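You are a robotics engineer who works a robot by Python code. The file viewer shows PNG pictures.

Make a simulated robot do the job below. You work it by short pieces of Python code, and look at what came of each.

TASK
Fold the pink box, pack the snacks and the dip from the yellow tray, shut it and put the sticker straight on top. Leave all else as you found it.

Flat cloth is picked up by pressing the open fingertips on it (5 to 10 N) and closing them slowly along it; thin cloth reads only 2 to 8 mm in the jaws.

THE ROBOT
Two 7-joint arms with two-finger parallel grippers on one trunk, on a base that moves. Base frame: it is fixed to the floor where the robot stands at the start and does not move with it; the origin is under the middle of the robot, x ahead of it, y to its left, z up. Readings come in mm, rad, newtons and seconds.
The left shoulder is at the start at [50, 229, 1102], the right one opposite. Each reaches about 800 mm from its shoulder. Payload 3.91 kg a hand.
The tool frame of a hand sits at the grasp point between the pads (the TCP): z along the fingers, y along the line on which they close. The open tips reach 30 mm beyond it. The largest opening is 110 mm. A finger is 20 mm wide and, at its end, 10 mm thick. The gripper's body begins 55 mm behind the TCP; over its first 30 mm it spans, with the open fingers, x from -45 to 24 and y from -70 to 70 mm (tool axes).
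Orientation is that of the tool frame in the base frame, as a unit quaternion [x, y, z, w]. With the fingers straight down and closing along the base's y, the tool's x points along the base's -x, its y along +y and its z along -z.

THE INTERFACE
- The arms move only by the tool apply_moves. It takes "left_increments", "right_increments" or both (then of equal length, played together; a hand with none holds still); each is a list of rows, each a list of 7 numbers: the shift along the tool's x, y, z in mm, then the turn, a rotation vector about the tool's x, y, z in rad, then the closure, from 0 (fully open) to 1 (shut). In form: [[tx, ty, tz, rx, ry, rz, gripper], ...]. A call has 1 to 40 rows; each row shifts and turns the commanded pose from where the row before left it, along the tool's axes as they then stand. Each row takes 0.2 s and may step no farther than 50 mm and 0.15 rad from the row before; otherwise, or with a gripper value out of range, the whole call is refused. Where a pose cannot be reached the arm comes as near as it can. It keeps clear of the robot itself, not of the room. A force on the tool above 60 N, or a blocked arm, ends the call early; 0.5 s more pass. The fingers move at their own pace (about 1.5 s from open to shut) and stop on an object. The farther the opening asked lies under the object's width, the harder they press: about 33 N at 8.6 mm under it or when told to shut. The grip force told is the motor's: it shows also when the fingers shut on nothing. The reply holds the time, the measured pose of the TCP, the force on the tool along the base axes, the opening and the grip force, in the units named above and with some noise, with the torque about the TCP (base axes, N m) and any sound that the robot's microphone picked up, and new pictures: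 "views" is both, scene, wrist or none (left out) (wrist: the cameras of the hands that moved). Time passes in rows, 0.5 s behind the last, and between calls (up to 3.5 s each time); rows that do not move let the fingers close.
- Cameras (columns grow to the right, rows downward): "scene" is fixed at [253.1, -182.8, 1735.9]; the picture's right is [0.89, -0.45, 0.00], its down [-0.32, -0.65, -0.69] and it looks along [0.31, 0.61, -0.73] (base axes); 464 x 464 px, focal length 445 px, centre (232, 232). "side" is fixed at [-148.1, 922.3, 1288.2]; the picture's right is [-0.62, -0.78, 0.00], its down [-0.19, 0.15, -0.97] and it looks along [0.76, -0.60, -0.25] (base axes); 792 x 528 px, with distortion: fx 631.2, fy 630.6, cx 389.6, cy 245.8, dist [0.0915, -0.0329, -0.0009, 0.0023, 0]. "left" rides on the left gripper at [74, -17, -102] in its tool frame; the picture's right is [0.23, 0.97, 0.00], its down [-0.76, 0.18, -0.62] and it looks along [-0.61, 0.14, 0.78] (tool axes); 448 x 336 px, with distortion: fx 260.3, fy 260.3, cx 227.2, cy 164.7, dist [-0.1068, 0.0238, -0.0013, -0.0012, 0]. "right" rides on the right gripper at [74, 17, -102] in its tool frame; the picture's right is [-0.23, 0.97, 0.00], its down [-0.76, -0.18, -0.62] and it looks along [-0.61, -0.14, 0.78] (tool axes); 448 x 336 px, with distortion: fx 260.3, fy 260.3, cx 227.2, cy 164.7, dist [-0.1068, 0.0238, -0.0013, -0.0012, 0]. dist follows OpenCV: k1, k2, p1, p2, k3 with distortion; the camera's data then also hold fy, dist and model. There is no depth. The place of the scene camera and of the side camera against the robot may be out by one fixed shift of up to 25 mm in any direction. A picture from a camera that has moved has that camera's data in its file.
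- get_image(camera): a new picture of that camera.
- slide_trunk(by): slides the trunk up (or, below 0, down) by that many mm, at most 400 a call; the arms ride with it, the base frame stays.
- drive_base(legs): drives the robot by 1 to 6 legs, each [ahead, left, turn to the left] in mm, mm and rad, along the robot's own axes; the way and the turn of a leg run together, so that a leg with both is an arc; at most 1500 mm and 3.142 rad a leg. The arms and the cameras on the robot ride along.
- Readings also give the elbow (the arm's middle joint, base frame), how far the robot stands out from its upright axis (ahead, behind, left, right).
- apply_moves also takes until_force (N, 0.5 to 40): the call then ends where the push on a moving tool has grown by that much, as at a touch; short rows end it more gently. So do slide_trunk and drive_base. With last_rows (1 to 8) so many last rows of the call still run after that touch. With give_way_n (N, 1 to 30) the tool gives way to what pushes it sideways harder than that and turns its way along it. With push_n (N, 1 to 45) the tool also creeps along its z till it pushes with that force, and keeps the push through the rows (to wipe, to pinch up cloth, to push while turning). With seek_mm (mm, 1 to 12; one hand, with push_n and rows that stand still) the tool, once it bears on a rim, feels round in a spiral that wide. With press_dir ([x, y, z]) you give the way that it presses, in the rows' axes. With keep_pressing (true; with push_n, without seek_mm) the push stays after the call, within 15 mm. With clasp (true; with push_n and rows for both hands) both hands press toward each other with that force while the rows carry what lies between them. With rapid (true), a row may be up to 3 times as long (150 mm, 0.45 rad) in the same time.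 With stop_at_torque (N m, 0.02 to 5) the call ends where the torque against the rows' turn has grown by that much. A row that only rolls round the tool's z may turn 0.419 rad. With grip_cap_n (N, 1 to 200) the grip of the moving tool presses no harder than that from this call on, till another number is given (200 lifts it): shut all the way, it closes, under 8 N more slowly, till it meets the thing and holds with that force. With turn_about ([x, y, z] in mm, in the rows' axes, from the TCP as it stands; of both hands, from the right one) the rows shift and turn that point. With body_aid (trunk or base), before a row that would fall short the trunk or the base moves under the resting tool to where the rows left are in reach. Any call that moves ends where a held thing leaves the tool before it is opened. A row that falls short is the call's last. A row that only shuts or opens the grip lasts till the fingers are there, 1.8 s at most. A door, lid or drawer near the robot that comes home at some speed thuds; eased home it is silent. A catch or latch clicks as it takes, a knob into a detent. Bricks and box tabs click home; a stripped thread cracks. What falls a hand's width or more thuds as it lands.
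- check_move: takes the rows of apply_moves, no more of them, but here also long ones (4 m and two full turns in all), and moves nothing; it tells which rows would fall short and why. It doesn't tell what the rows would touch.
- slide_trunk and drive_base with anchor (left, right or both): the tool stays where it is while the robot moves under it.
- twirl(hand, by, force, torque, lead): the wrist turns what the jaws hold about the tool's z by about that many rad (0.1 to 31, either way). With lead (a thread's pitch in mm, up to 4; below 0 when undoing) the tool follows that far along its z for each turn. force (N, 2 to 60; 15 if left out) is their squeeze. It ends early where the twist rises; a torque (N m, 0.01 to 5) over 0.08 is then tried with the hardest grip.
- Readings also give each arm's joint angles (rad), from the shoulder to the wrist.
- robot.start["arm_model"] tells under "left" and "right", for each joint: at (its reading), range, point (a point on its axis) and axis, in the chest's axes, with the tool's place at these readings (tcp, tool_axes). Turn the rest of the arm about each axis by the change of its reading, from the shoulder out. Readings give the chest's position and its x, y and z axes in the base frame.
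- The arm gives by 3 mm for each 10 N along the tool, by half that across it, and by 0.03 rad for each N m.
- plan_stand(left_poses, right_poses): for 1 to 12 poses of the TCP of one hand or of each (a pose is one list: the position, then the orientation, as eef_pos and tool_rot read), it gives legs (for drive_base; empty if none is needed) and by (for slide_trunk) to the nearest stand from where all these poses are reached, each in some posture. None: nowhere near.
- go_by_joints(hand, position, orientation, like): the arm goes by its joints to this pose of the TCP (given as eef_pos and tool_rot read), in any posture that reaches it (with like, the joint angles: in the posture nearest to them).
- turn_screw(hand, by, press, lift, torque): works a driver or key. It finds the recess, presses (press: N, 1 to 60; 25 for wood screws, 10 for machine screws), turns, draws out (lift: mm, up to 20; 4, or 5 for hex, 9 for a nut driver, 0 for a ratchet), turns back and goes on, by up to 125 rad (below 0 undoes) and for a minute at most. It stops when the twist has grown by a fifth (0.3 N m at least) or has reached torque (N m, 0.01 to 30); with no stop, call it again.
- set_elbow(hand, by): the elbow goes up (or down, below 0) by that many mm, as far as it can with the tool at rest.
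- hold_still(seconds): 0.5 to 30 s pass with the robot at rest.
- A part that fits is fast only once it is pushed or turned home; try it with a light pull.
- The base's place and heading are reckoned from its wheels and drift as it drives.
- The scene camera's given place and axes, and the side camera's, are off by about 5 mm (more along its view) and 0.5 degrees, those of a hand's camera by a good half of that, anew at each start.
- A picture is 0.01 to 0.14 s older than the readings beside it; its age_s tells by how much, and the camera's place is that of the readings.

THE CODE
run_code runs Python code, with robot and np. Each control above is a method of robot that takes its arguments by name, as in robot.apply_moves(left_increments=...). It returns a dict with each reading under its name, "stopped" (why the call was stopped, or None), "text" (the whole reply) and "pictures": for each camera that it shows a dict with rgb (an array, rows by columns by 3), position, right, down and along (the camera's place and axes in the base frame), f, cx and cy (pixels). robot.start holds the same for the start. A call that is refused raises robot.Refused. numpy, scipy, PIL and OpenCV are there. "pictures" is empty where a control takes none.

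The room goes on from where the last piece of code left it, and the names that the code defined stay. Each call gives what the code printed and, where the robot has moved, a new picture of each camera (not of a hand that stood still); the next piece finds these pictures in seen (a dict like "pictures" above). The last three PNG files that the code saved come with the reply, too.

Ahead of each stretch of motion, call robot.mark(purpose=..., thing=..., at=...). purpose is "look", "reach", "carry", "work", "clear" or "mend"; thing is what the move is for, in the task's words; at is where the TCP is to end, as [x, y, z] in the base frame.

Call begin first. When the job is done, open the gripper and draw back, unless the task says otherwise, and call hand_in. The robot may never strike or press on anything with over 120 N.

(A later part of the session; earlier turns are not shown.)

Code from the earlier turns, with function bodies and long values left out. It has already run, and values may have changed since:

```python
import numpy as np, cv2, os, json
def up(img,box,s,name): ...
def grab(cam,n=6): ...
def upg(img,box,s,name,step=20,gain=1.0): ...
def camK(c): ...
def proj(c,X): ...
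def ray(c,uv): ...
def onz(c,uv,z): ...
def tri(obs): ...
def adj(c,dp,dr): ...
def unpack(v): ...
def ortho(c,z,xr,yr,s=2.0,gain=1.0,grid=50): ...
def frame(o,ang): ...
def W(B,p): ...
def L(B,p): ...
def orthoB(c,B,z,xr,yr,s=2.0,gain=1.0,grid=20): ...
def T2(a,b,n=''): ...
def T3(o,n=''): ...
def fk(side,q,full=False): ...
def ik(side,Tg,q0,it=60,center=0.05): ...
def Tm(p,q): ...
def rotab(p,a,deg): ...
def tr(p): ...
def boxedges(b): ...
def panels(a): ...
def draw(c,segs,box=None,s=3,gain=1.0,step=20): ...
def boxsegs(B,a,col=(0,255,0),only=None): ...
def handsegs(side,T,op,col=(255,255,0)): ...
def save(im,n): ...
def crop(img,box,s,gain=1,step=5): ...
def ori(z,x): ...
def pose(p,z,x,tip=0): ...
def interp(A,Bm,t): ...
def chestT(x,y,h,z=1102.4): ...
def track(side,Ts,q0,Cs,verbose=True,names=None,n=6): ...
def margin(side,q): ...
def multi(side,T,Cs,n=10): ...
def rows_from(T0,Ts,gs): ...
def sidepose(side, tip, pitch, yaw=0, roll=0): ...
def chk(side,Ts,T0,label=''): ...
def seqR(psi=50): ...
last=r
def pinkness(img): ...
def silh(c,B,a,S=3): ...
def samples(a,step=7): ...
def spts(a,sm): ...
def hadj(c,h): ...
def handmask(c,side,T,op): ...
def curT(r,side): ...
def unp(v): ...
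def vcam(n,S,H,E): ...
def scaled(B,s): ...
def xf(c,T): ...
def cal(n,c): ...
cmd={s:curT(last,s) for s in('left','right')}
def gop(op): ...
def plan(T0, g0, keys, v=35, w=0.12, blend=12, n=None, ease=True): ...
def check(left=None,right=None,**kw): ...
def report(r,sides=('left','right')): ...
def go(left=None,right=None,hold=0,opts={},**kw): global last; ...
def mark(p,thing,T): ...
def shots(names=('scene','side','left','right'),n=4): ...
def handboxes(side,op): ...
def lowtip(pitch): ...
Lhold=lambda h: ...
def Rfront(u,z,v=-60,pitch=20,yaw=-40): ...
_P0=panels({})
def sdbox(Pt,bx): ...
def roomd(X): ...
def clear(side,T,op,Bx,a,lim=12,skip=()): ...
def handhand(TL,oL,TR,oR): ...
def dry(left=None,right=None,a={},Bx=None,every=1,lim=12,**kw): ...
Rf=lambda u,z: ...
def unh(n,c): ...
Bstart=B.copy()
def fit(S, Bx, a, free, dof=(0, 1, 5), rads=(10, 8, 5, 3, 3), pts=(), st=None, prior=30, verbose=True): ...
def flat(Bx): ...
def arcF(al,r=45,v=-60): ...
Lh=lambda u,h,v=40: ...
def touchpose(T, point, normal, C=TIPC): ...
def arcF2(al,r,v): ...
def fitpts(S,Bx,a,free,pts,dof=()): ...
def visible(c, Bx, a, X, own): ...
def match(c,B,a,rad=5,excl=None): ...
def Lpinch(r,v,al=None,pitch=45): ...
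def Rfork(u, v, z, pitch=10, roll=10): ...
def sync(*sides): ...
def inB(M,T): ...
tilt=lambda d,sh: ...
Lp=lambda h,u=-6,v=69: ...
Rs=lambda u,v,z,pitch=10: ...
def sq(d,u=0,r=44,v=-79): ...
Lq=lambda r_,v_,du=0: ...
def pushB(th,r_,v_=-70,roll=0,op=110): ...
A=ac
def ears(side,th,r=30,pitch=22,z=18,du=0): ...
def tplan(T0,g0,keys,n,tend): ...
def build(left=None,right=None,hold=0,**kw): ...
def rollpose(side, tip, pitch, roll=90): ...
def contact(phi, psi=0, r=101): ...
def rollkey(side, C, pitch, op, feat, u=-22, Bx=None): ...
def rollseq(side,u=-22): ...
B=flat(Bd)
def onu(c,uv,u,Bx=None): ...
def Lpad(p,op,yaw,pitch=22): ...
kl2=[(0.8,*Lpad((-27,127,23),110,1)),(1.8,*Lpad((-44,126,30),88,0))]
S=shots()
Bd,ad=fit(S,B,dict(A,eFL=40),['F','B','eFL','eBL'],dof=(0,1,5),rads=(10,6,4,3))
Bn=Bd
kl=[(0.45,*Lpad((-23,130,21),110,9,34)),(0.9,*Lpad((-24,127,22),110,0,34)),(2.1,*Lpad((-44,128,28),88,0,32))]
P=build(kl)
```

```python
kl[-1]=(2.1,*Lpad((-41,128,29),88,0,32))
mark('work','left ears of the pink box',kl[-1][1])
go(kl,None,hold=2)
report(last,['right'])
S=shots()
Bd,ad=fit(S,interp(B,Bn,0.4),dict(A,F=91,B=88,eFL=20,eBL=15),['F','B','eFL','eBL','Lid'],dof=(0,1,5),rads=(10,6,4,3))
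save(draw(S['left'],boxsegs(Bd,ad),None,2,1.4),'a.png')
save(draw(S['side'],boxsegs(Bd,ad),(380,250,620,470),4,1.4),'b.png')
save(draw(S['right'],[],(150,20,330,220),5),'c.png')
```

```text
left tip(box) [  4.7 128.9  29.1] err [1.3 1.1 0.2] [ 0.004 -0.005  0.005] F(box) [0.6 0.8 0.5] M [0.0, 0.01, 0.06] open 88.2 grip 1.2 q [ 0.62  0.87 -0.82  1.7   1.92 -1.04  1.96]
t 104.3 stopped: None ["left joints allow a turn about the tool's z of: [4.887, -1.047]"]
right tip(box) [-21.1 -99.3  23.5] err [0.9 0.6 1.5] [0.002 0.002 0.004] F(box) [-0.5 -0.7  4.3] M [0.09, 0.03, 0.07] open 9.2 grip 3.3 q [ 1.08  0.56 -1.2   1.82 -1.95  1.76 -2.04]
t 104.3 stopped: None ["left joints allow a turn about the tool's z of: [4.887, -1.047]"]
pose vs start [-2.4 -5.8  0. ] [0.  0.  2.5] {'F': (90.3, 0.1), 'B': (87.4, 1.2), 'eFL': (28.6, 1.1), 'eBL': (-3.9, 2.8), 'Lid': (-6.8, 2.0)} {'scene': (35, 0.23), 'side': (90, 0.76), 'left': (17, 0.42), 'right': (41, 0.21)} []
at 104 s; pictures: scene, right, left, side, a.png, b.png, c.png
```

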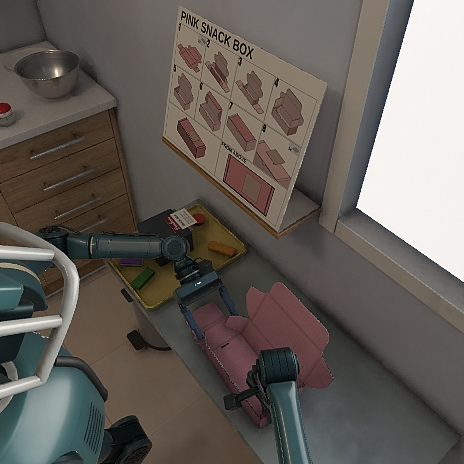

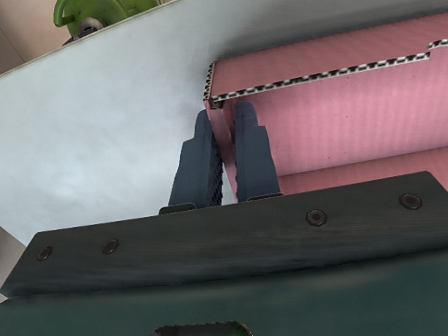

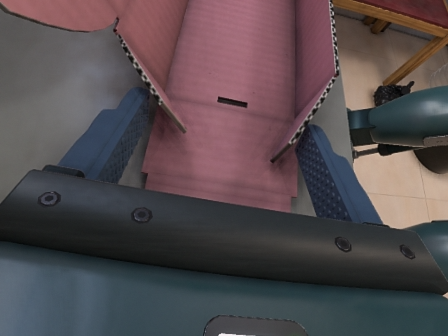

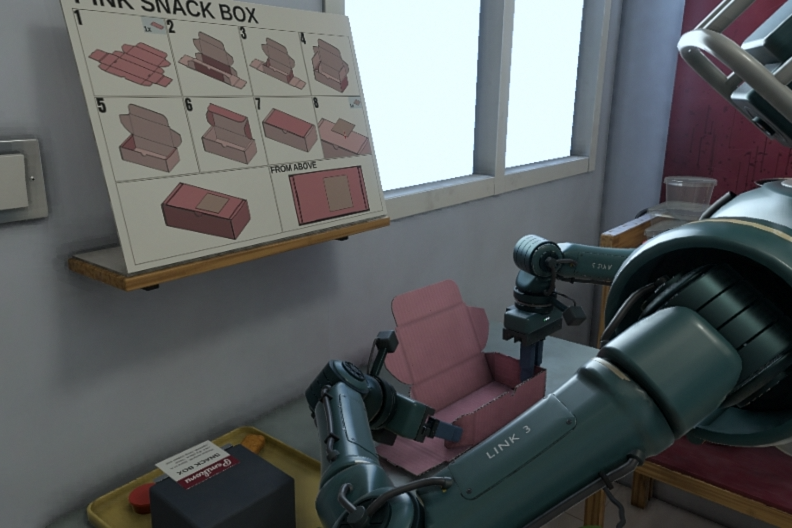

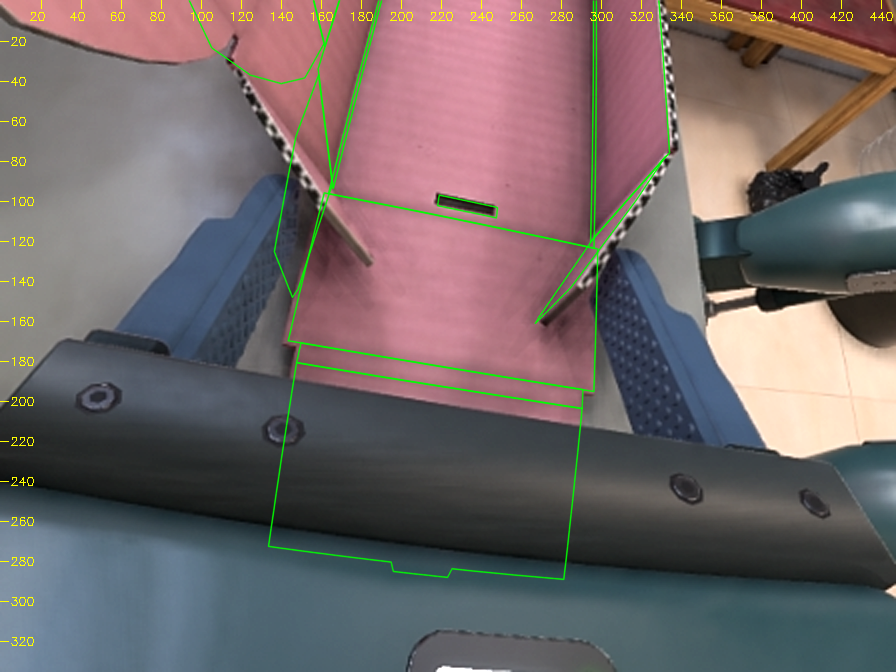

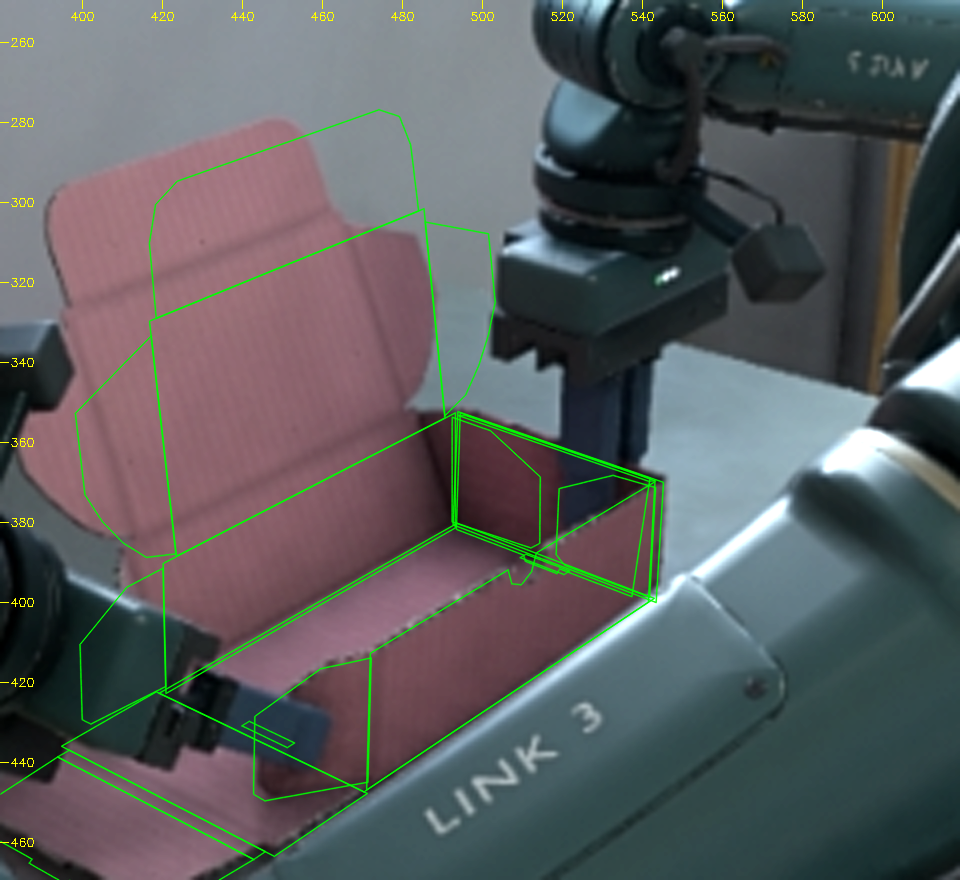

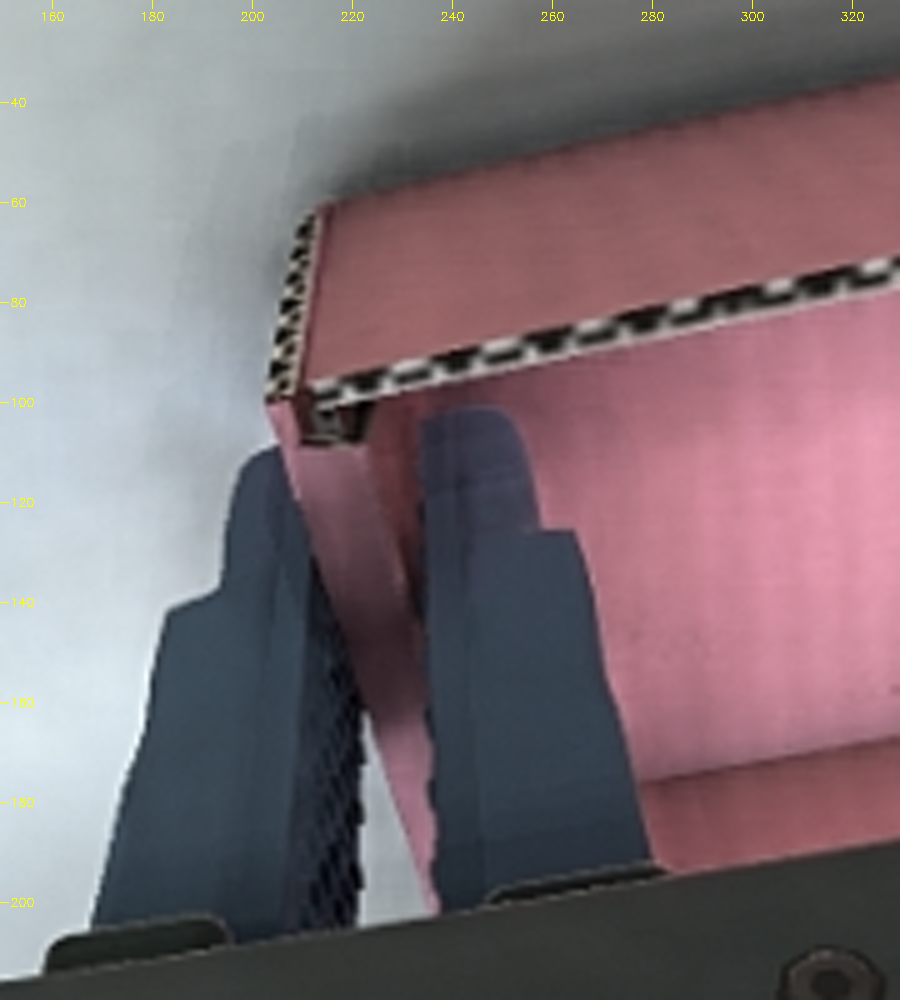

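```python
print(last['text'])
Bd,ad=fit(S,B,dict(A,F=91,B=65,eFL=28,eBL=45),['F','B','eFL','eBL','Lid'],dof=(0,1,5),rads=(10,6,4,3))
c=S['right']
im=draw(c,[],(195,80,265,140),14,1.2,step=10); save(im,'a.png')
save(draw(S['left'],boxsegs(Bd,ad),None,2,1.4),'b.png')
S8=shots(('side',),10)
save(draw(S8['side'],[],(470,335,560,410),12,1.8,step=10),'c.png')
```

```text
time: 104.3
left_eef_pos: [462.9, 373.7, 828.6]
left_tool_rot: [0.659, -0.577, 0.366, 0.316]
left_ft_force: [0.5, 0.9, 0.5]
left_mean force: [0.2, 1.05, -0.26]
left_wrist_torque: [0.0, 0.01, 0.06]
left_opening: 88.2
left_gripper_force: 1.2
left_joint angles: [0.62, 0.873, -0.822, 1.702, 1.915, -1.04, 1.955]
left_elbow: [167.4, 661.3, 938.5]
right_eef_pos: [470.6, 118.9, 837.0]
right_tool_rot: [-0.067, 0.998, 0.001, -0.001]
right_ft_force: [-0.4, -0.8, 4.3]
right_mean force: [0.46, -0.6, 3.82]
right_wrist_torque: [0.09, 0.03, 0.07]
right_opening: 9.2
right_gripper_force: 3.3
right_joint angles: [1.079, 0.557, -1.196, 1.819, -1.951, 1.756, -2.035]
right_elbow: [356.8, -153.4, 979.0]
left joints allow a turn about the tool's z of: [4.887, -1.047]
trunk travel left (down, up): [-322.0, 181.0]
robot x, y, heading: [28.1, 195.0, 0.094]
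stands out: [507.0, 295.0, 531.0, 444.0]
chest position: [28.8, 192.6, 1100.6]
chest axes: [[0.9957, 0.0928, 0.0002], [-0.0928, 0.9957, -0.0001], [-0.0002, 0.0, 1.0]]
pose vs start [-2.2 -6.3  0. ] [0.  0.  2.4] {'F': (90.2, 0.1), 'B': (64.2, 0.4), 'eFL': (26.2, 0.8), 'eBL': (36.5, 0.5), 'Lid': (0.7, 0.6)} {'scene': (101, 0.27), 'side': (146, 0.72), 'left': (23, 0.44), 'right': (37, 0.22)} []
at 104 s; pictures: a.png, b.png, c.png
```

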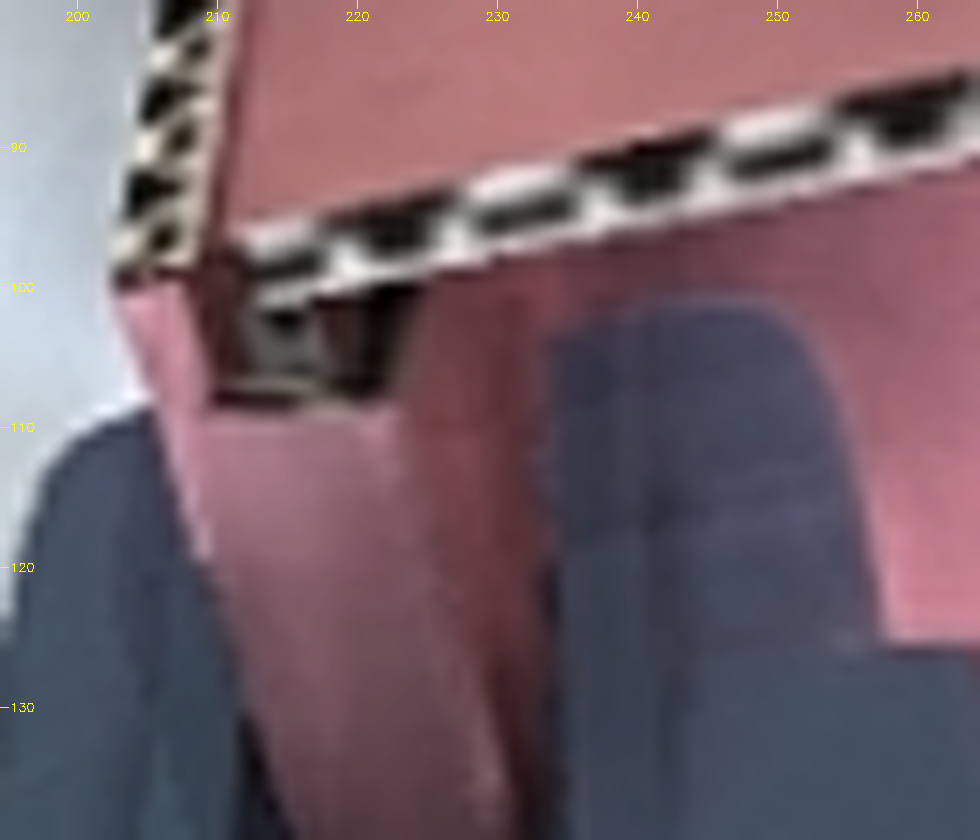

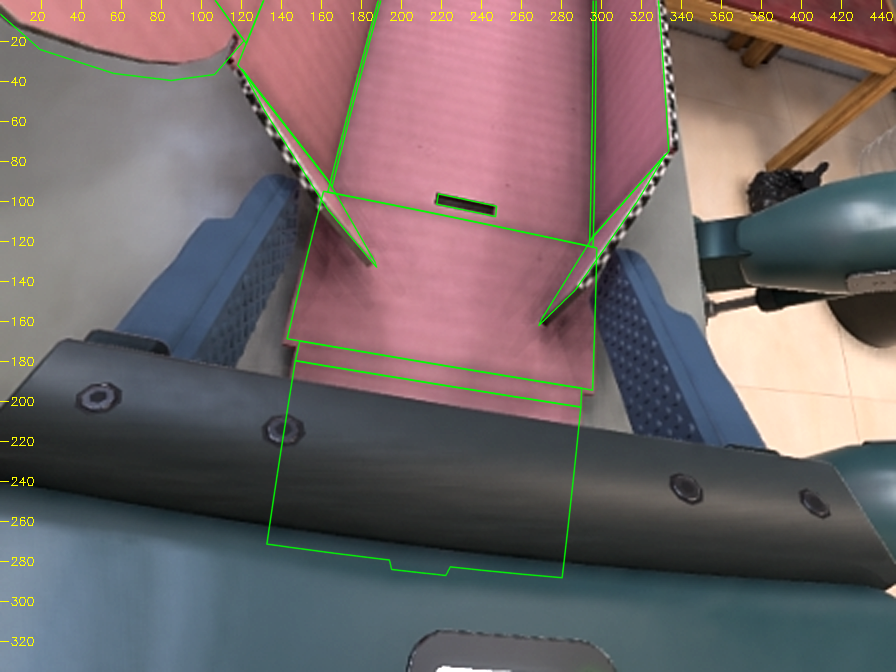

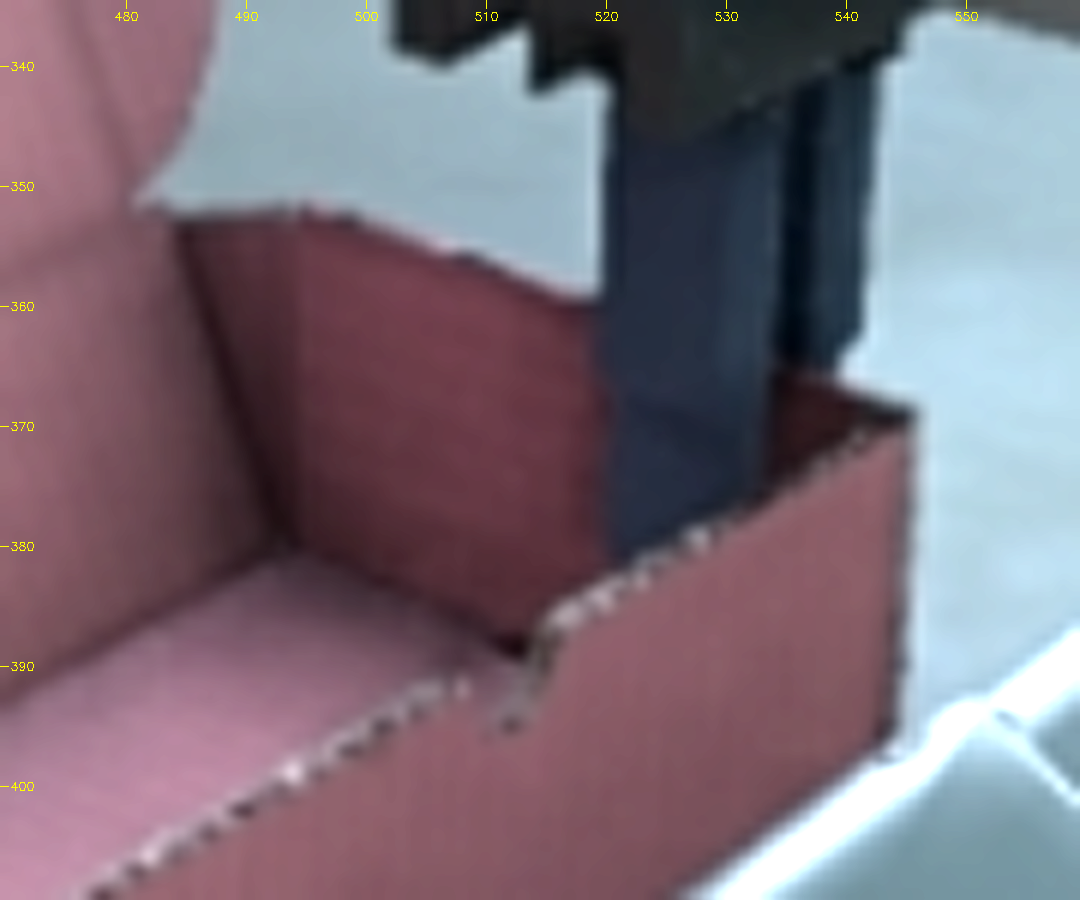

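```python
B=flat(Bd); A.update(ad)
R0=cmd['right'].copy(); R1=R0.copy(); R1[2,3]+=1.5; R1[:3,3]+=B[:3,1]*1.0
def Lmid(u,v,z,op,pitch=30): return B@sidepose('left',(u,v,z),pitch),gop(op)
kl=[(0.6,*Lmid(8,127,34,110,31)),(1.3,*Lmid(10,115,36,110)),(2.6,*Lmid(-1,115,36,86))]
kr=[(0.6,R1,gop(12)),(2.6,R1,gop(12))]
mark('mend','back wall of the pink box',kl[-1][1])
go(kl,kr,hold=2)
S=shots()
def best(S,Bx,a,free,inits,dof=(0,1,5)):
    out=[]
    for d in inits:
        Bq,aq=fit(S,Bx,dict(a,**d),free,dof=dof,rads=(10,6,4,3)); out.append((Bq,aq))
    return out
o=best(S,B,A,['F','B','eFL','eBL'],[dict(B=88,eFL=35,eBL=35),dict(B=68,eFL=50,eBL=55)])
Bd,ad=o[0]
save(draw(S['left'],boxsegs(Bd,ad),None,2,1.4),'a.png')
save(draw(S['side'],boxsegs(Bd,ad),(380,250,620,470),4,1.4),'b.png')
```

```text
left tip(box) [  1.9 117.7  34.3] err [ 2.2  2.9 -1.5] [ 0.005 -0.003  0.009] F(box) [-0.3  1.4 -0.4] M [0.04, -0.02, 0.05] open 86.4 grip 0.7 q [ 0.6   0.86 -0.81  1.73  1.92 -1.01  1.97]
right tip(box) [-20.2 -98.3  23.8] err [2.1 1.3 0.3] [0.004 0.    0.004] F(box) [-0.1 -0.9 -0.1] M [0.03, -0.04, -0.06] open 12.1 grip 2.4 q [ 1.08  0.55 -1.2   1.82 -1.95  1.76 -2.03]
t 107.8 stopped: None ["left joints allow a turn about the tool's z of: [4.887, -1.047]", "right joints allow a turn about the tool's z of: [5.061, -1.047]"]
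pose vs start [ 0.7 -5.7  0. ] [ 0.   0.  -0.3] {'F': (87.9, 0.2), 'B': (88.2, 0.4), 'eFL': (16.8, 0.5), 'eBL': (54.6, 0.6)} {'scene': (35, 0.45), 'side': (85, 0.47), 'left': (24, 0.51), 'right': (35, 0.81)} []
pose vs start [ 0.7 -5.7  0. ] [ 0.   0.  -0.2] {'F': (87.8, 0.2), 'B': (63.2, 0.1), 'eFL': (59.5, 27.8), 'eBL': (66.7, 0.4)} {'scene': (103, 0.42), 'side': (143, 0.28), 'left': (33, 1.03), 'right': (35, 0.55)} []
at 108 s; pictures: scene, right, left, side, a.png, b.png
```

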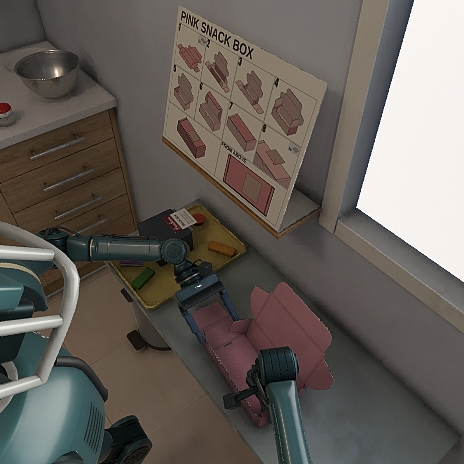

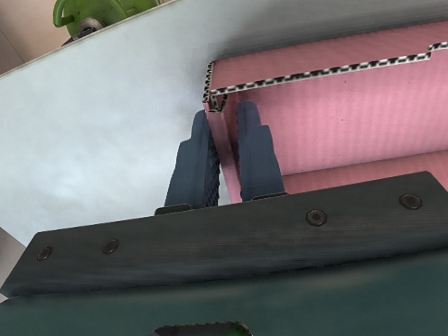

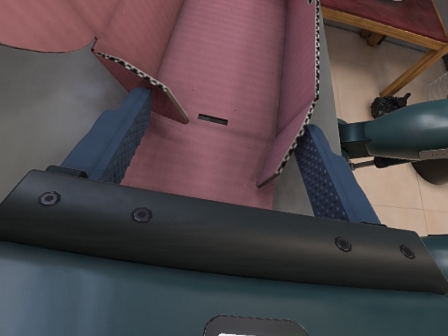

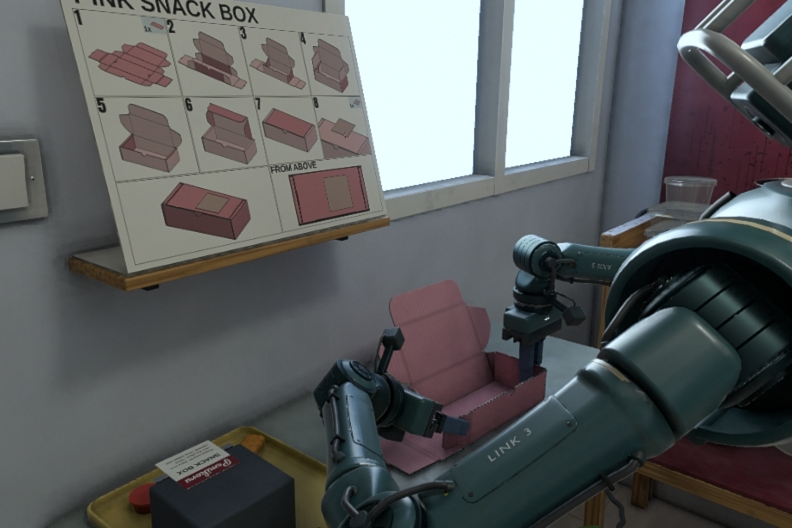

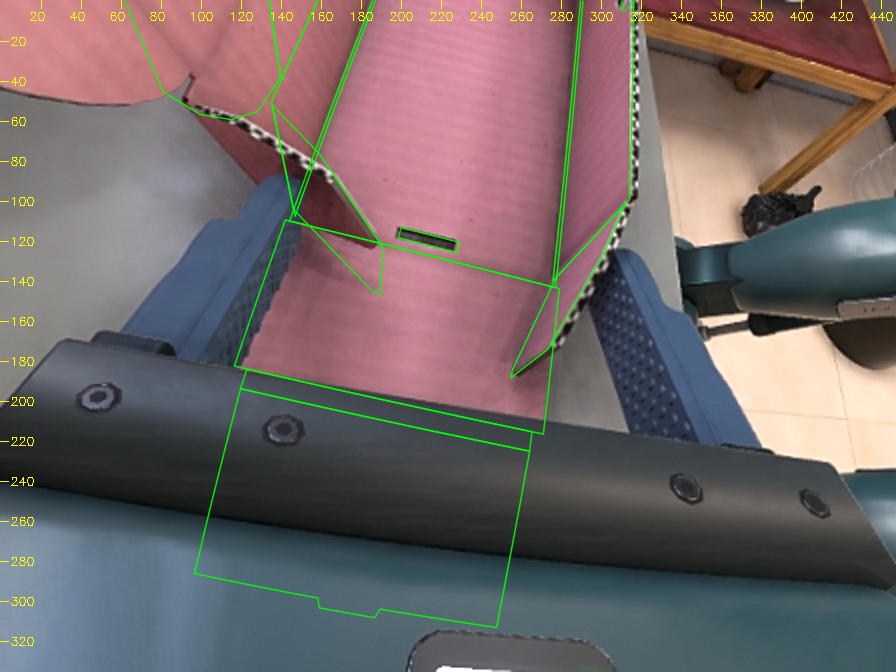

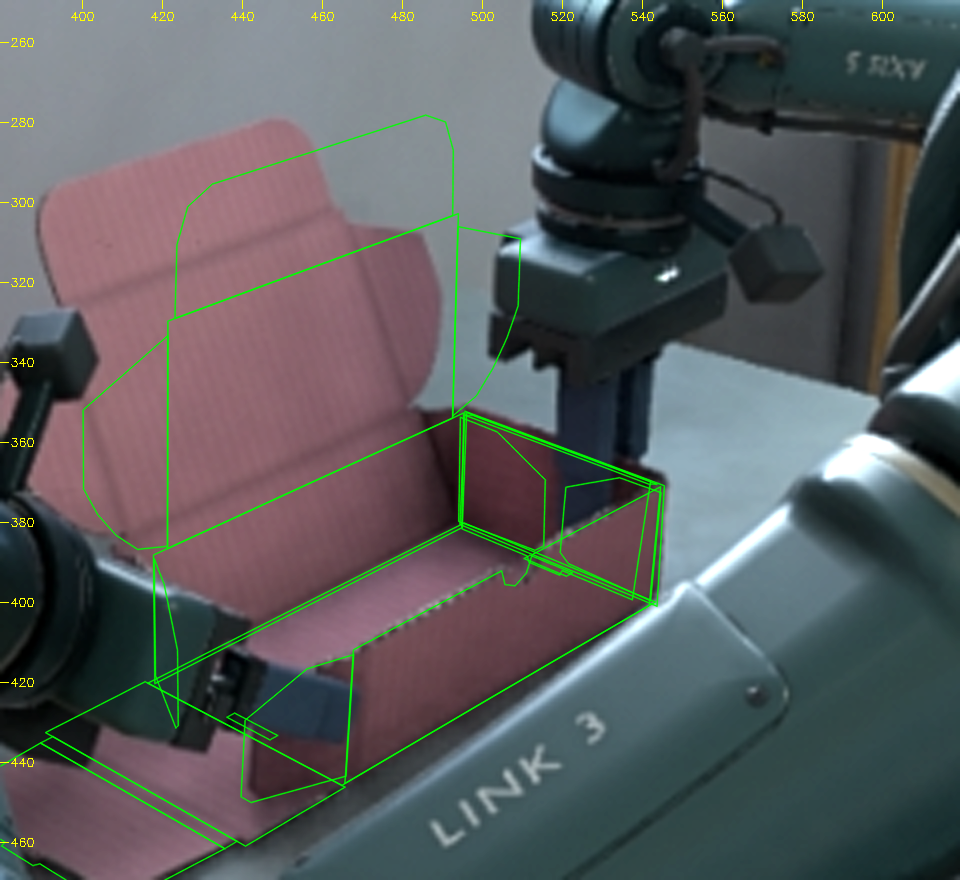

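```python
Bd,ad=fit(S,o[1][0],dict(o[1][1],eFL=17),['F','B','eFL','eBL'],dof=(0,1,5),rads=(4,3))
B=flat(Bd); A.update(ad)
def earpts(a,k,n=40):
    V=panels(a)[k]; P0=_P0[k][:,:2]; M=np.linalg.pinv(np.c_[P0,np.ones(len(P0))])@V
    xs=np.linspace(P0[:,0].min(),P0[:,0].max(),n); ys=np.linspace(P0[:,1].min(),P0[:,1].max(),n)
    G=np.array([(x,y) for x in xs for y in ys if cv2.pointPolygonTest(P0.astype(np.float32),(float(x),float(y)),False)>=0])
    return np.c_[G,np.ones(len(G))]@M
def padu(k,a,v,z,pitch,th):
    # u of the pad of the finger that just touches this ear
    X=earpts(a,k); sg=1 if k[1]=='B' else -1
    us=np.arange(75,-5,-0.5) if th<90 else np.arange(0,75,0.5)
    for u in us:
        T=sidepose('left',(0,v,z),pitch); Y=L(T,X)
        d=min(sdbox(Y,bx).min() for bx in handboxes('left',2*u)[:6])
        if d<2.7: return sg*u
    return None
keys=[]
for th,F_,B_ in((67,86,63),(120,82,63),(140,78,62),(155,75,61)):
    a=dict(A,F=F_,B=B_,eFL=th,eBL=th); v=100+30*np.cos(np.radians(th))+5+2.7*np.sin(np.radians(th))
    print(th,round(v,1),padu('eFL',a,v,24,28,th),padu('eBL',a,v,24,28,th))
print(L(B,W(curT(last,'left'),[0,0,30])),L(B,W(cmd['left'],[0,0,30])))
```

```text
pose vs start [ 0.7 -5.7  0. ] [ 0.   0.  -0.2] {'F': (88.0, 0.2), 'B': (63.1, 0.1), 'eFL': (17.1, 0.5), 'eBL': (66.7, 0.4)} {'scene': (103, 0.45), 'side': (139, 0.27), 'left': (33, 0.63), 'right': (40, 0.82)} []
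67 119.2 -21.5 33.0
120 92.3 -19.5 29.5
140 83.8 -27.0 35.0
155 79.0 -34.5 38.0
[ -6.45394999 117.046058    34.32854758] [ -9.19916175 114.26509516  36.        ]
at 108 s; pictures: none, as the robot has not moved
```

```python
eL=np.array([2.0,2.5,0])
def Lfr(uf,ur,v,z,pitch=28): return Lmid((uf+ur)/2-eL[0],v-eL[1],z,ur-uf,pitch)
kl=[(0.5,*Lfr(-39,36,121,30,29)),(1.0,*Lfr(-25,33,118,26)),(1.5,*Lfr(-19,29,107.5,24)),(2.0,*Lfr(-19.5,29.5,92,24)),(2.5,*Lfr(-27,35,84,24)),(3.0,*Lfr(-35.5,39.5,79,24))]
mark('work','left ears of the pink box',kl[-1][1])
go(kl,None,hold=1)
report(last,['right'])
S=shots()
Bd,ad=fit(S,B,dict(A,F=80,B=62,eFL=150,eBL=150),['F','B','eFL','eBL'],dof=(0,1,5),rads=(10,6,4,3))
save(draw(S['left'],boxsegs(Bd,ad),None,2,1.4),'a.png')
save(draw(S['side'],boxsegs(Bd,ad),(380,250,620,470),4,1.4),'b.png')
```

```text
left tip(box) [ 1.6 78.5 25.5] err [1.3 2.1 1.6] [ 0.003 -0.003  0.002] F(box) [-0.3  0.1  0.2] M [0.02, -0.02, -0.01] open 74.5 grip 0.5 q [ 0.63  0.74 -0.85  1.64  1.9  -1.03  1.93]
t 111.8 stopped: None ["left joints allow a turn about the tool's z of: [4.887, -1.571]"]
right tip(box) [-18.4 -99.7  23.7] err [2.1 1.3 0.2] [0.004 0.    0.004] F(box) [ 0.7 -0.7 -1.4] M [-0.01, 0.0, -0.01] open 12.0 grip 1.6 q [ 1.08  0.55 -1.2   1.82 -1.95  1.76 -2.03]
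t 111.8 stopped: None ["left joints allow a turn about the tool's z of: [4.887, -1.571]"]
pose vs start [10.2 -7.1  0. ] [ 0.   0.  -4.8] {'F': (87.2, 0.2), 'B': (63.4, 0.1), 'eFL': (150.0, 30.0), 'eBL': (150.0, 30.0)} {'scene': (84, 0.39), 'side': (111, 0.27), 'left': (16, 0.78), 'right': (43, 0.52)} []
at 112 s; pictures: scene, left, side, a.png, b.png
```

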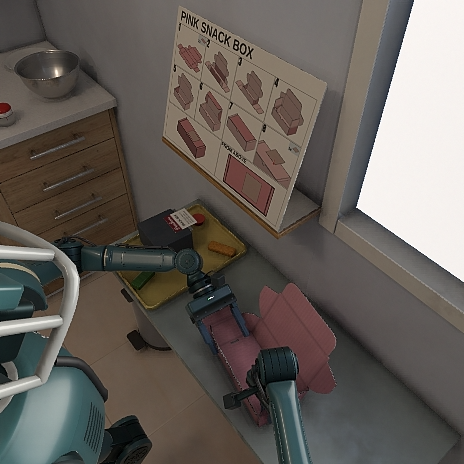

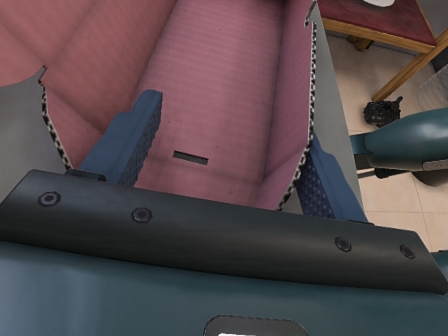

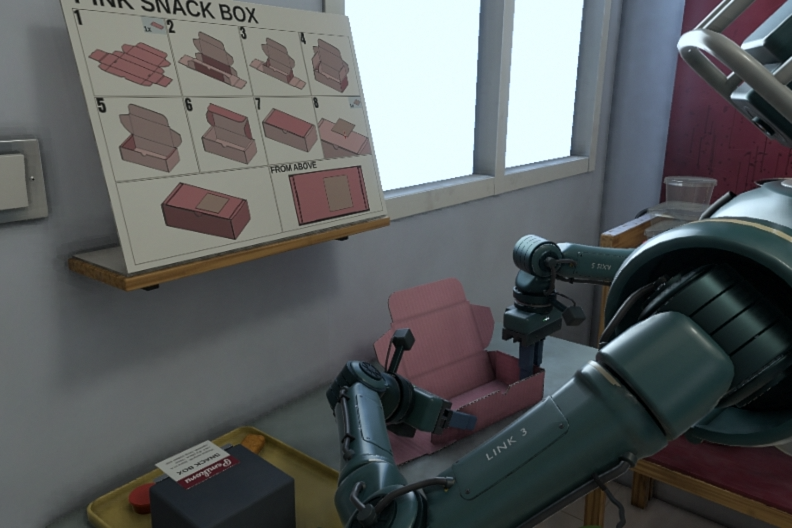

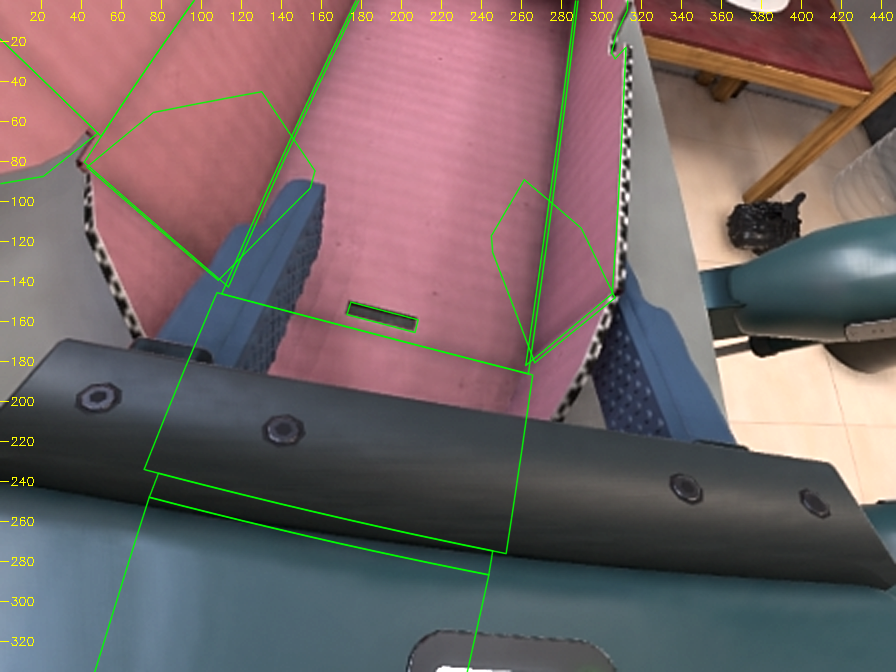

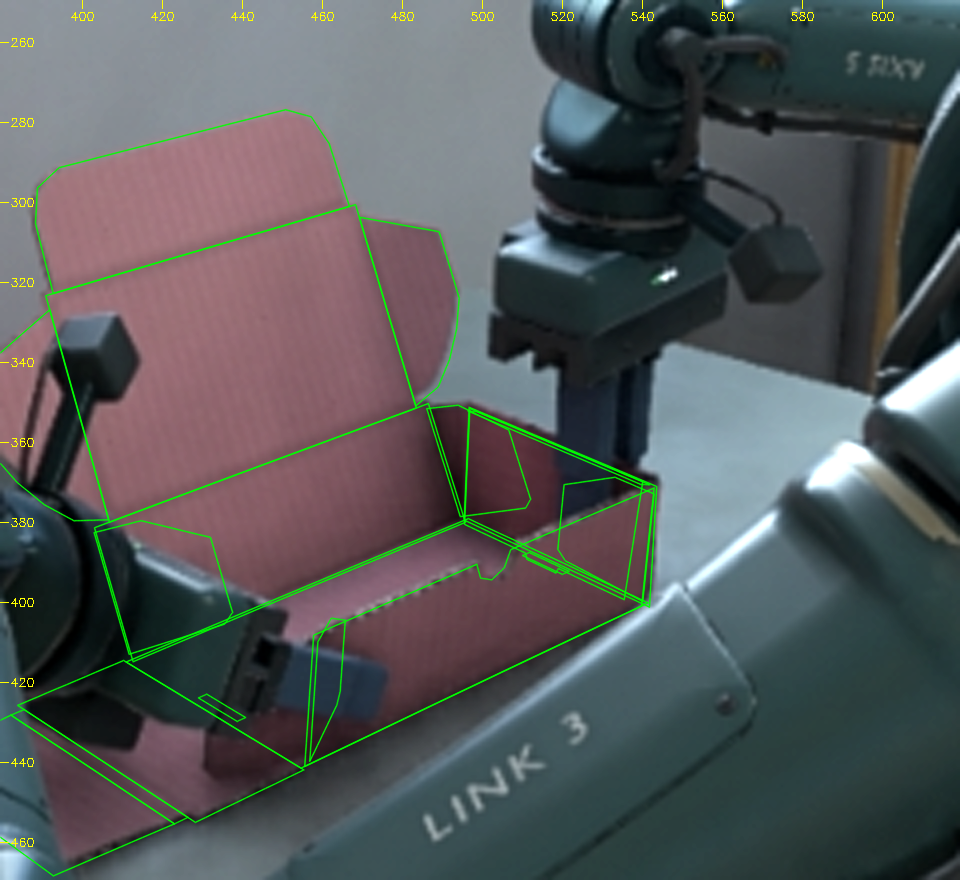

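```python
Bd,ad=fit(S,Bd,dict(ad,eFL=15,eBL=20),['F','B','eFL','eBL'],dof=(0,1,5),rads=(6,4,3))
Bn=flat(Bd); A.update(ad)
B=Bstart@tr((-2.1,-6.9,0))@rotab((0,0,0),(0,0,1),1.9)
print(L(Bn,W(curT(last,'left'),[[0,37,30],[0,-37,30]])).round(1))
c0=L(Bn,W(cmd['left'],[0,0,30])).ravel(); print(c0)
K1=Bn@sidepose('left',(c0[0]-5,125,30),30,4); K2=B@sidepose('left',(2,165,32),33)
kl=[(0.7,K1,gop(76)),(1.3,B@sidepose('left',(8,160,33),33),gop(84)),(2.2,B@sidepose('left',(2,154,25),33),gop(110))]
R2=R0.copy(); R2[2,3]+=1.7
kr=[(1.1,cmd['right'],gop(12)),(2.2,R2,gop(2))]
P=build(kl,kr)
for T,g in list(zip(*P['left'])): print(L(Bn,W(T,[0,0,30])).round(0),round(110*(1-g)),clear('left',T,110*(1-g),Bn,A,9,skip=('oL','sL','iL','base'))[:4])
```

```text
pose vs start [10.2 -7.1  0. ] [ 0.   0.  -4.8] {'F': (87.2, 0.2), 'B': (63.4, 0.1), 'eFL': (15.0, 30.0), 'eBL': (35.2, 0.7)} {'scene': (86, 0.35), 'side': (112, 0.32), 'left': (20, 0.53), 'right': (48, 0.55)} []
[[-51.2  75.9  25.4]
 [ 22.5  82.   25.6]]
[-15.77001643  76.8044558   24.        ]
[-17.  84.  25.] 75 [(3.6, 'f+', 'F'), (4.6, 'f+2', 'eFL'), (4.7, 'f+2', 'F'), (4.8, 'f+', 'eFL')]
[-18. 100.  27.] 75 [(5.1, 'f-2', 'eBL'), (5.4, 'f+', 'F'), (5.5, 'f+', 'eFL')]
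[-20. 118.  29.] 76 [(5.4, 'f-', 'eBL')]
[-21. 132.  31.] 77 [(5.4, 'f-', 'eBL')]
[-22. 147.  32.] 79 []
[-23. 157.  33.] 82 []
[-24. 159.  33.] 86 []
[-25. 157.  31.] 93 []
[-27. 155.  28.] 101 []
[-28. 153.  26.] 107 []
[-28. 152.  25.] 110 []
at 112 s; pictures: none, as the robot has not moved
```

```python
mark('mend','left ears of the pink box',kl[-1][1])
go(kl,kr,hold=3)
S=shots()
Bd,ad=fit(S,B,dict(A,eFL=8,eBL=30),['F','B','eFL','eBL'],dof=(0,1,5),rads=(10,6,4,3))
save(draw(S['left'],boxsegs(Bd,ad),None,2,1.4),'a.png')
save(draw(S['side'],boxsegs(Bd,ad),(380,250,620,470),4,1.4),'b.png')
save(draw(S['right'],[],(195,80,265,140),14,1.2,step=10),'c.png')
```

```text
left tip(box) [  4.3 155.1  25.6] err [2.  1.4 0.5] [-0.001 -0.005  0.004] F(box) [-0.7  0.2 -0.2] M [0.01, 0.01, 0.04] open 108.0 grip 0.0 q [ 0.6   0.92 -0.8   1.68  1.96 -1.07  1.89]
right tip(box) [ -22.6 -100.2   25.6] err [-1.  -0.4  1.9] [0.002 0.    0.004] F(box) [ 0.2 -0.4 -0.1] M [-0.03, -0.01, -0.02] open 8.4 grip 20.5 q [ 1.08  0.56 -1.2   1.83 -1.95  1.76 -2.03]
t 114.7 stopped: None ["left joints allow a turn about the tool's z of: [4.887, -1.222]", "right joints allow a turn about the tool's z of: [5.061, -1.047]"]
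pose vs start [-1.6 -7.1  0. ] [0.  0.  2.1] {'F': (87.0, 0.1), 'B': (63.6, 0.1), 'eFL': (13.9, 0.4), 'eBL': (29.3, 0.4)} {'scene': (111, 0.26), 'side': (162, 0.48), 'left': (32, 0.47), 'right': (37, 0.24)} []
at 115 s; pictures: scene, right, left, side, a.png, b.png, c.png
```

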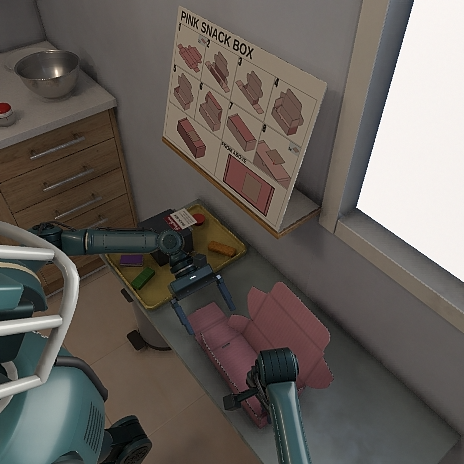

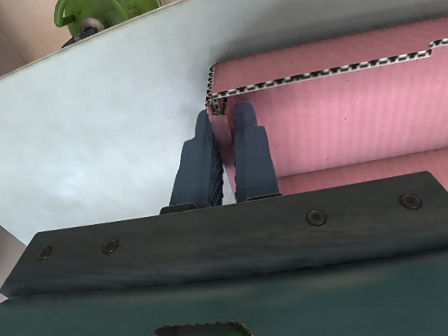

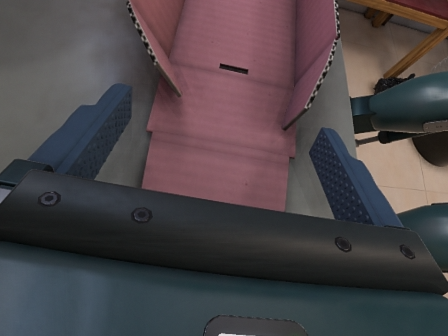

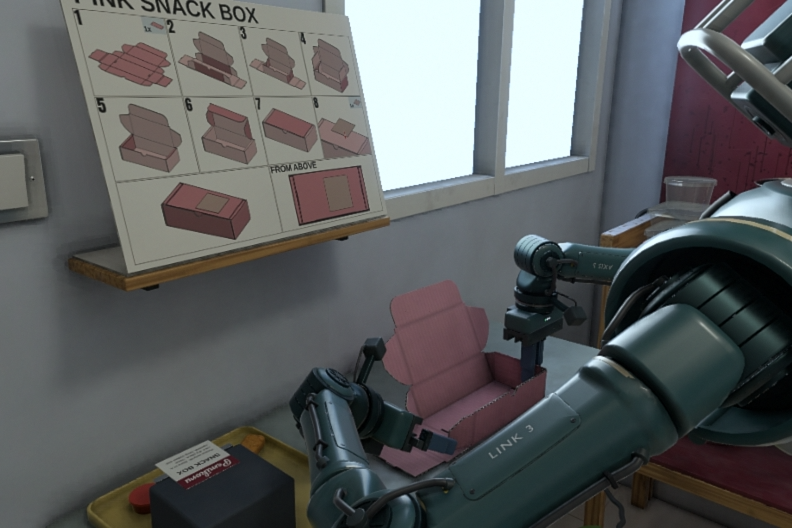

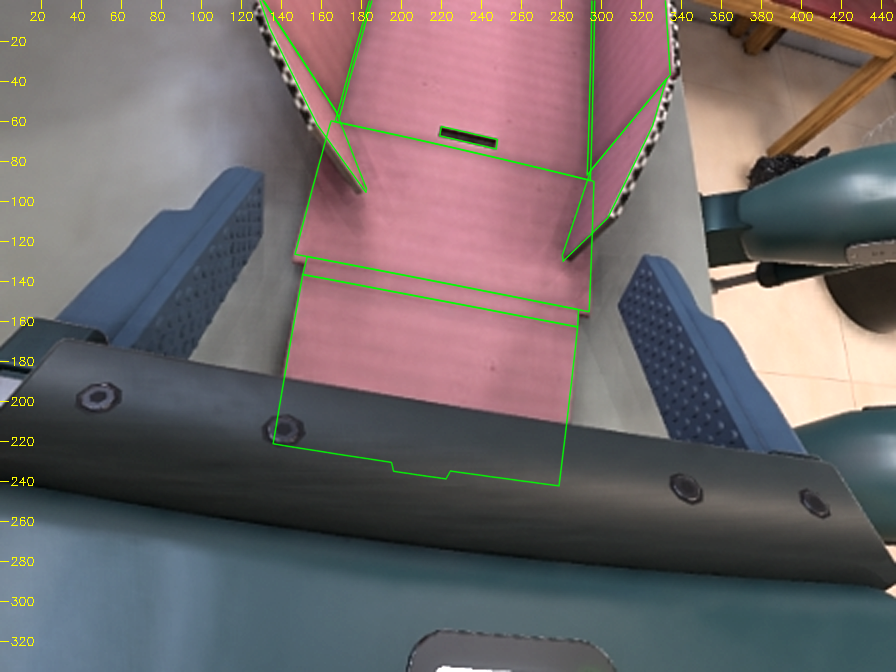

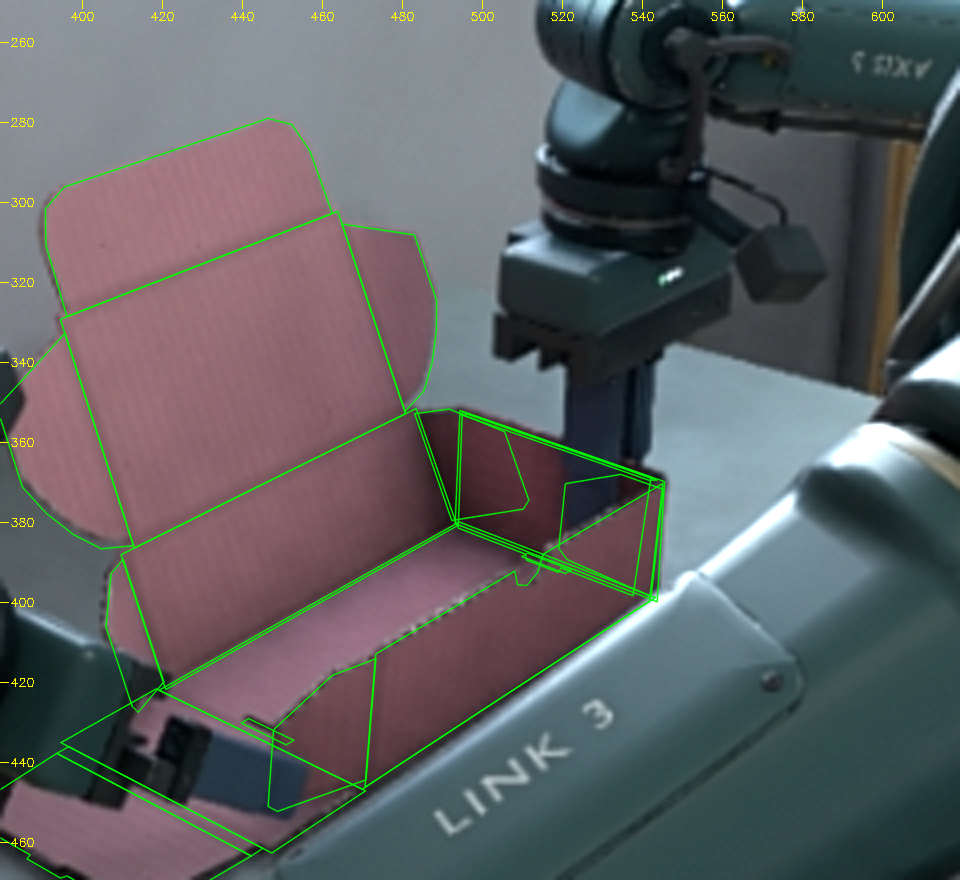

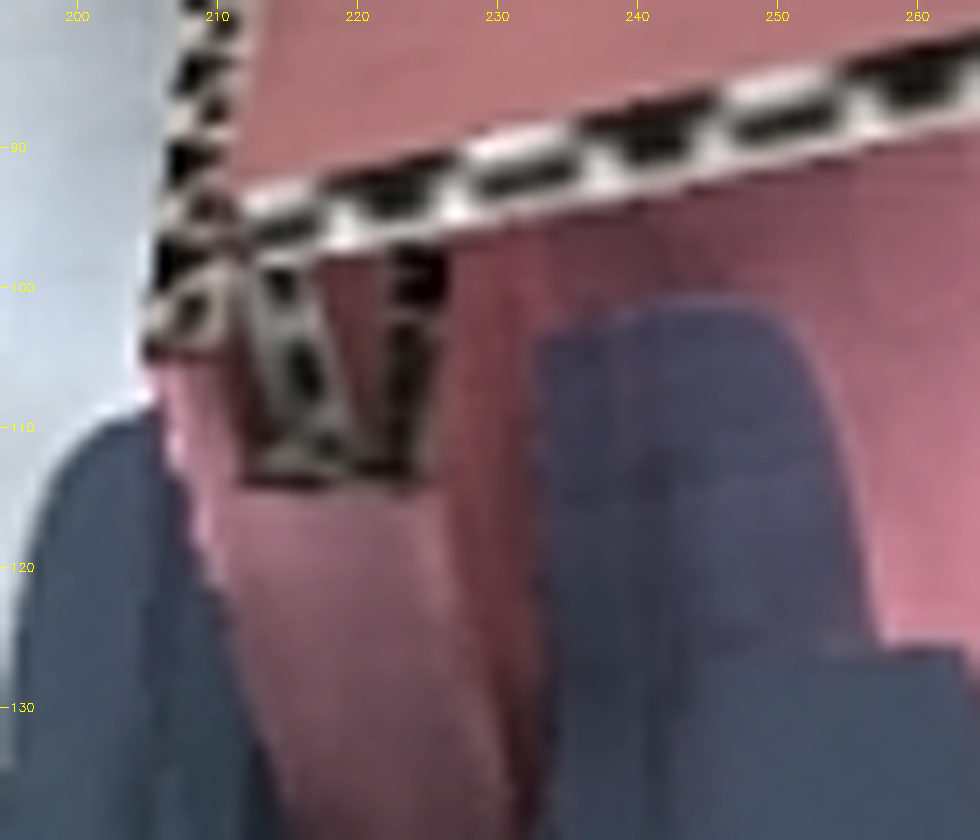

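```python
B=flat(Bd); A.update(ad)
ks={}
for th in (35,67,120,140,157):
    a=dict(A,eFL=th,eBL=th); v=100+30*np.cos(np.radians(th))+5+2.7*np.sin(np.radians(th))
    ks[th]=(padu('eFL',a,v,24,30,th),padu('eBL',a,v,24,30,th),round(v,1)); print(th,ks[th])
eL=np.array([1.7,1.8,0])
kl=[(0.55,*Lfr(-51,58,134,24,32)),(1.0,*Lfr(*ks[35],24,31)),(1.55,*Lfr(*ks[67],24,30)),(2.0,*Lfr(-15,28,107.5,24,30)),(2.5,*Lfr(*ks[120],24,30)),(3.0,*Lfr(*ks[140],24,30)),(3.5,*Lfr(*ks[157],24,30))]
mark('work','left ears of the pink box',kl[-1][1])
go(kl,None,hold=1)
report(last,['right'])
S=shots()
Bd,ad=fit(S,B,dict(A,eFL=155,eBL=155),['F','B','eFL','eBL'],dof=(0,1,5),rads=(10,6,4,3))
save(draw(S['left'],boxsegs(Bd,ad),None,2,1.4),'a.png')
```

```text
35 (np.float64(-34.5), np.float64(48.0), np.float64(131.1))
67 (np.float64(-22.0), np.float64(33.5), np.float64(119.2))
120 (np.float64(-16.0), np.float64(28.0), np.float64(92.3))
140 (np.float64(-21.5), np.float64(34.0), np.float64(83.8))
157 (np.float64(-28.5), np.float64(38.0), np.float64(78.4))
left tip(box) [ 4.1 79.4 23.4] err [ 0.6  2.9 -0.4] [ 0.006 -0.003  0.003] F(box) [0.3 2.7 0.9] M [0.08, 0.01, 0.02] open 66.1 grip 0.0 q [ 0.64  0.77 -0.87  1.7   1.84 -0.97  2.02]
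t 118.6 stopped: None ["left joints allow a turn about the tool's z of: [5.061, -1.047]"]
right tip(box) [-21.4 -99.6  23.5] err [ 1.   0.4 -0.2] [-0.002 -0.    -0.   ] F(box) [-0.3 -4.2  0.6] M [-0.09, -0.06, -0.07] open 8.4 grip 20.3 q [ 1.08  0.56 -1.2   1.83 -1.95  1.76 -2.03]
t 118.6 stopped: None ["left joints allow a turn about the tool's z of: [5.061, -1.047]"]
pose vs start [-0.9 -8.1  0. ] [0.  0.  1.9] {'F': (87.0, 0.1), 'B': (63.6, 0.1), 'eFL': (161.4, 0.9), 'eBL': (143.7, 0.9)} {'scene': (90, 0.17), 'side': (152, 0.46), 'left': (27, 0.58), 'right': (41, 0.27)} []
at 119 s; pictures: scene, left, side, a.png
```

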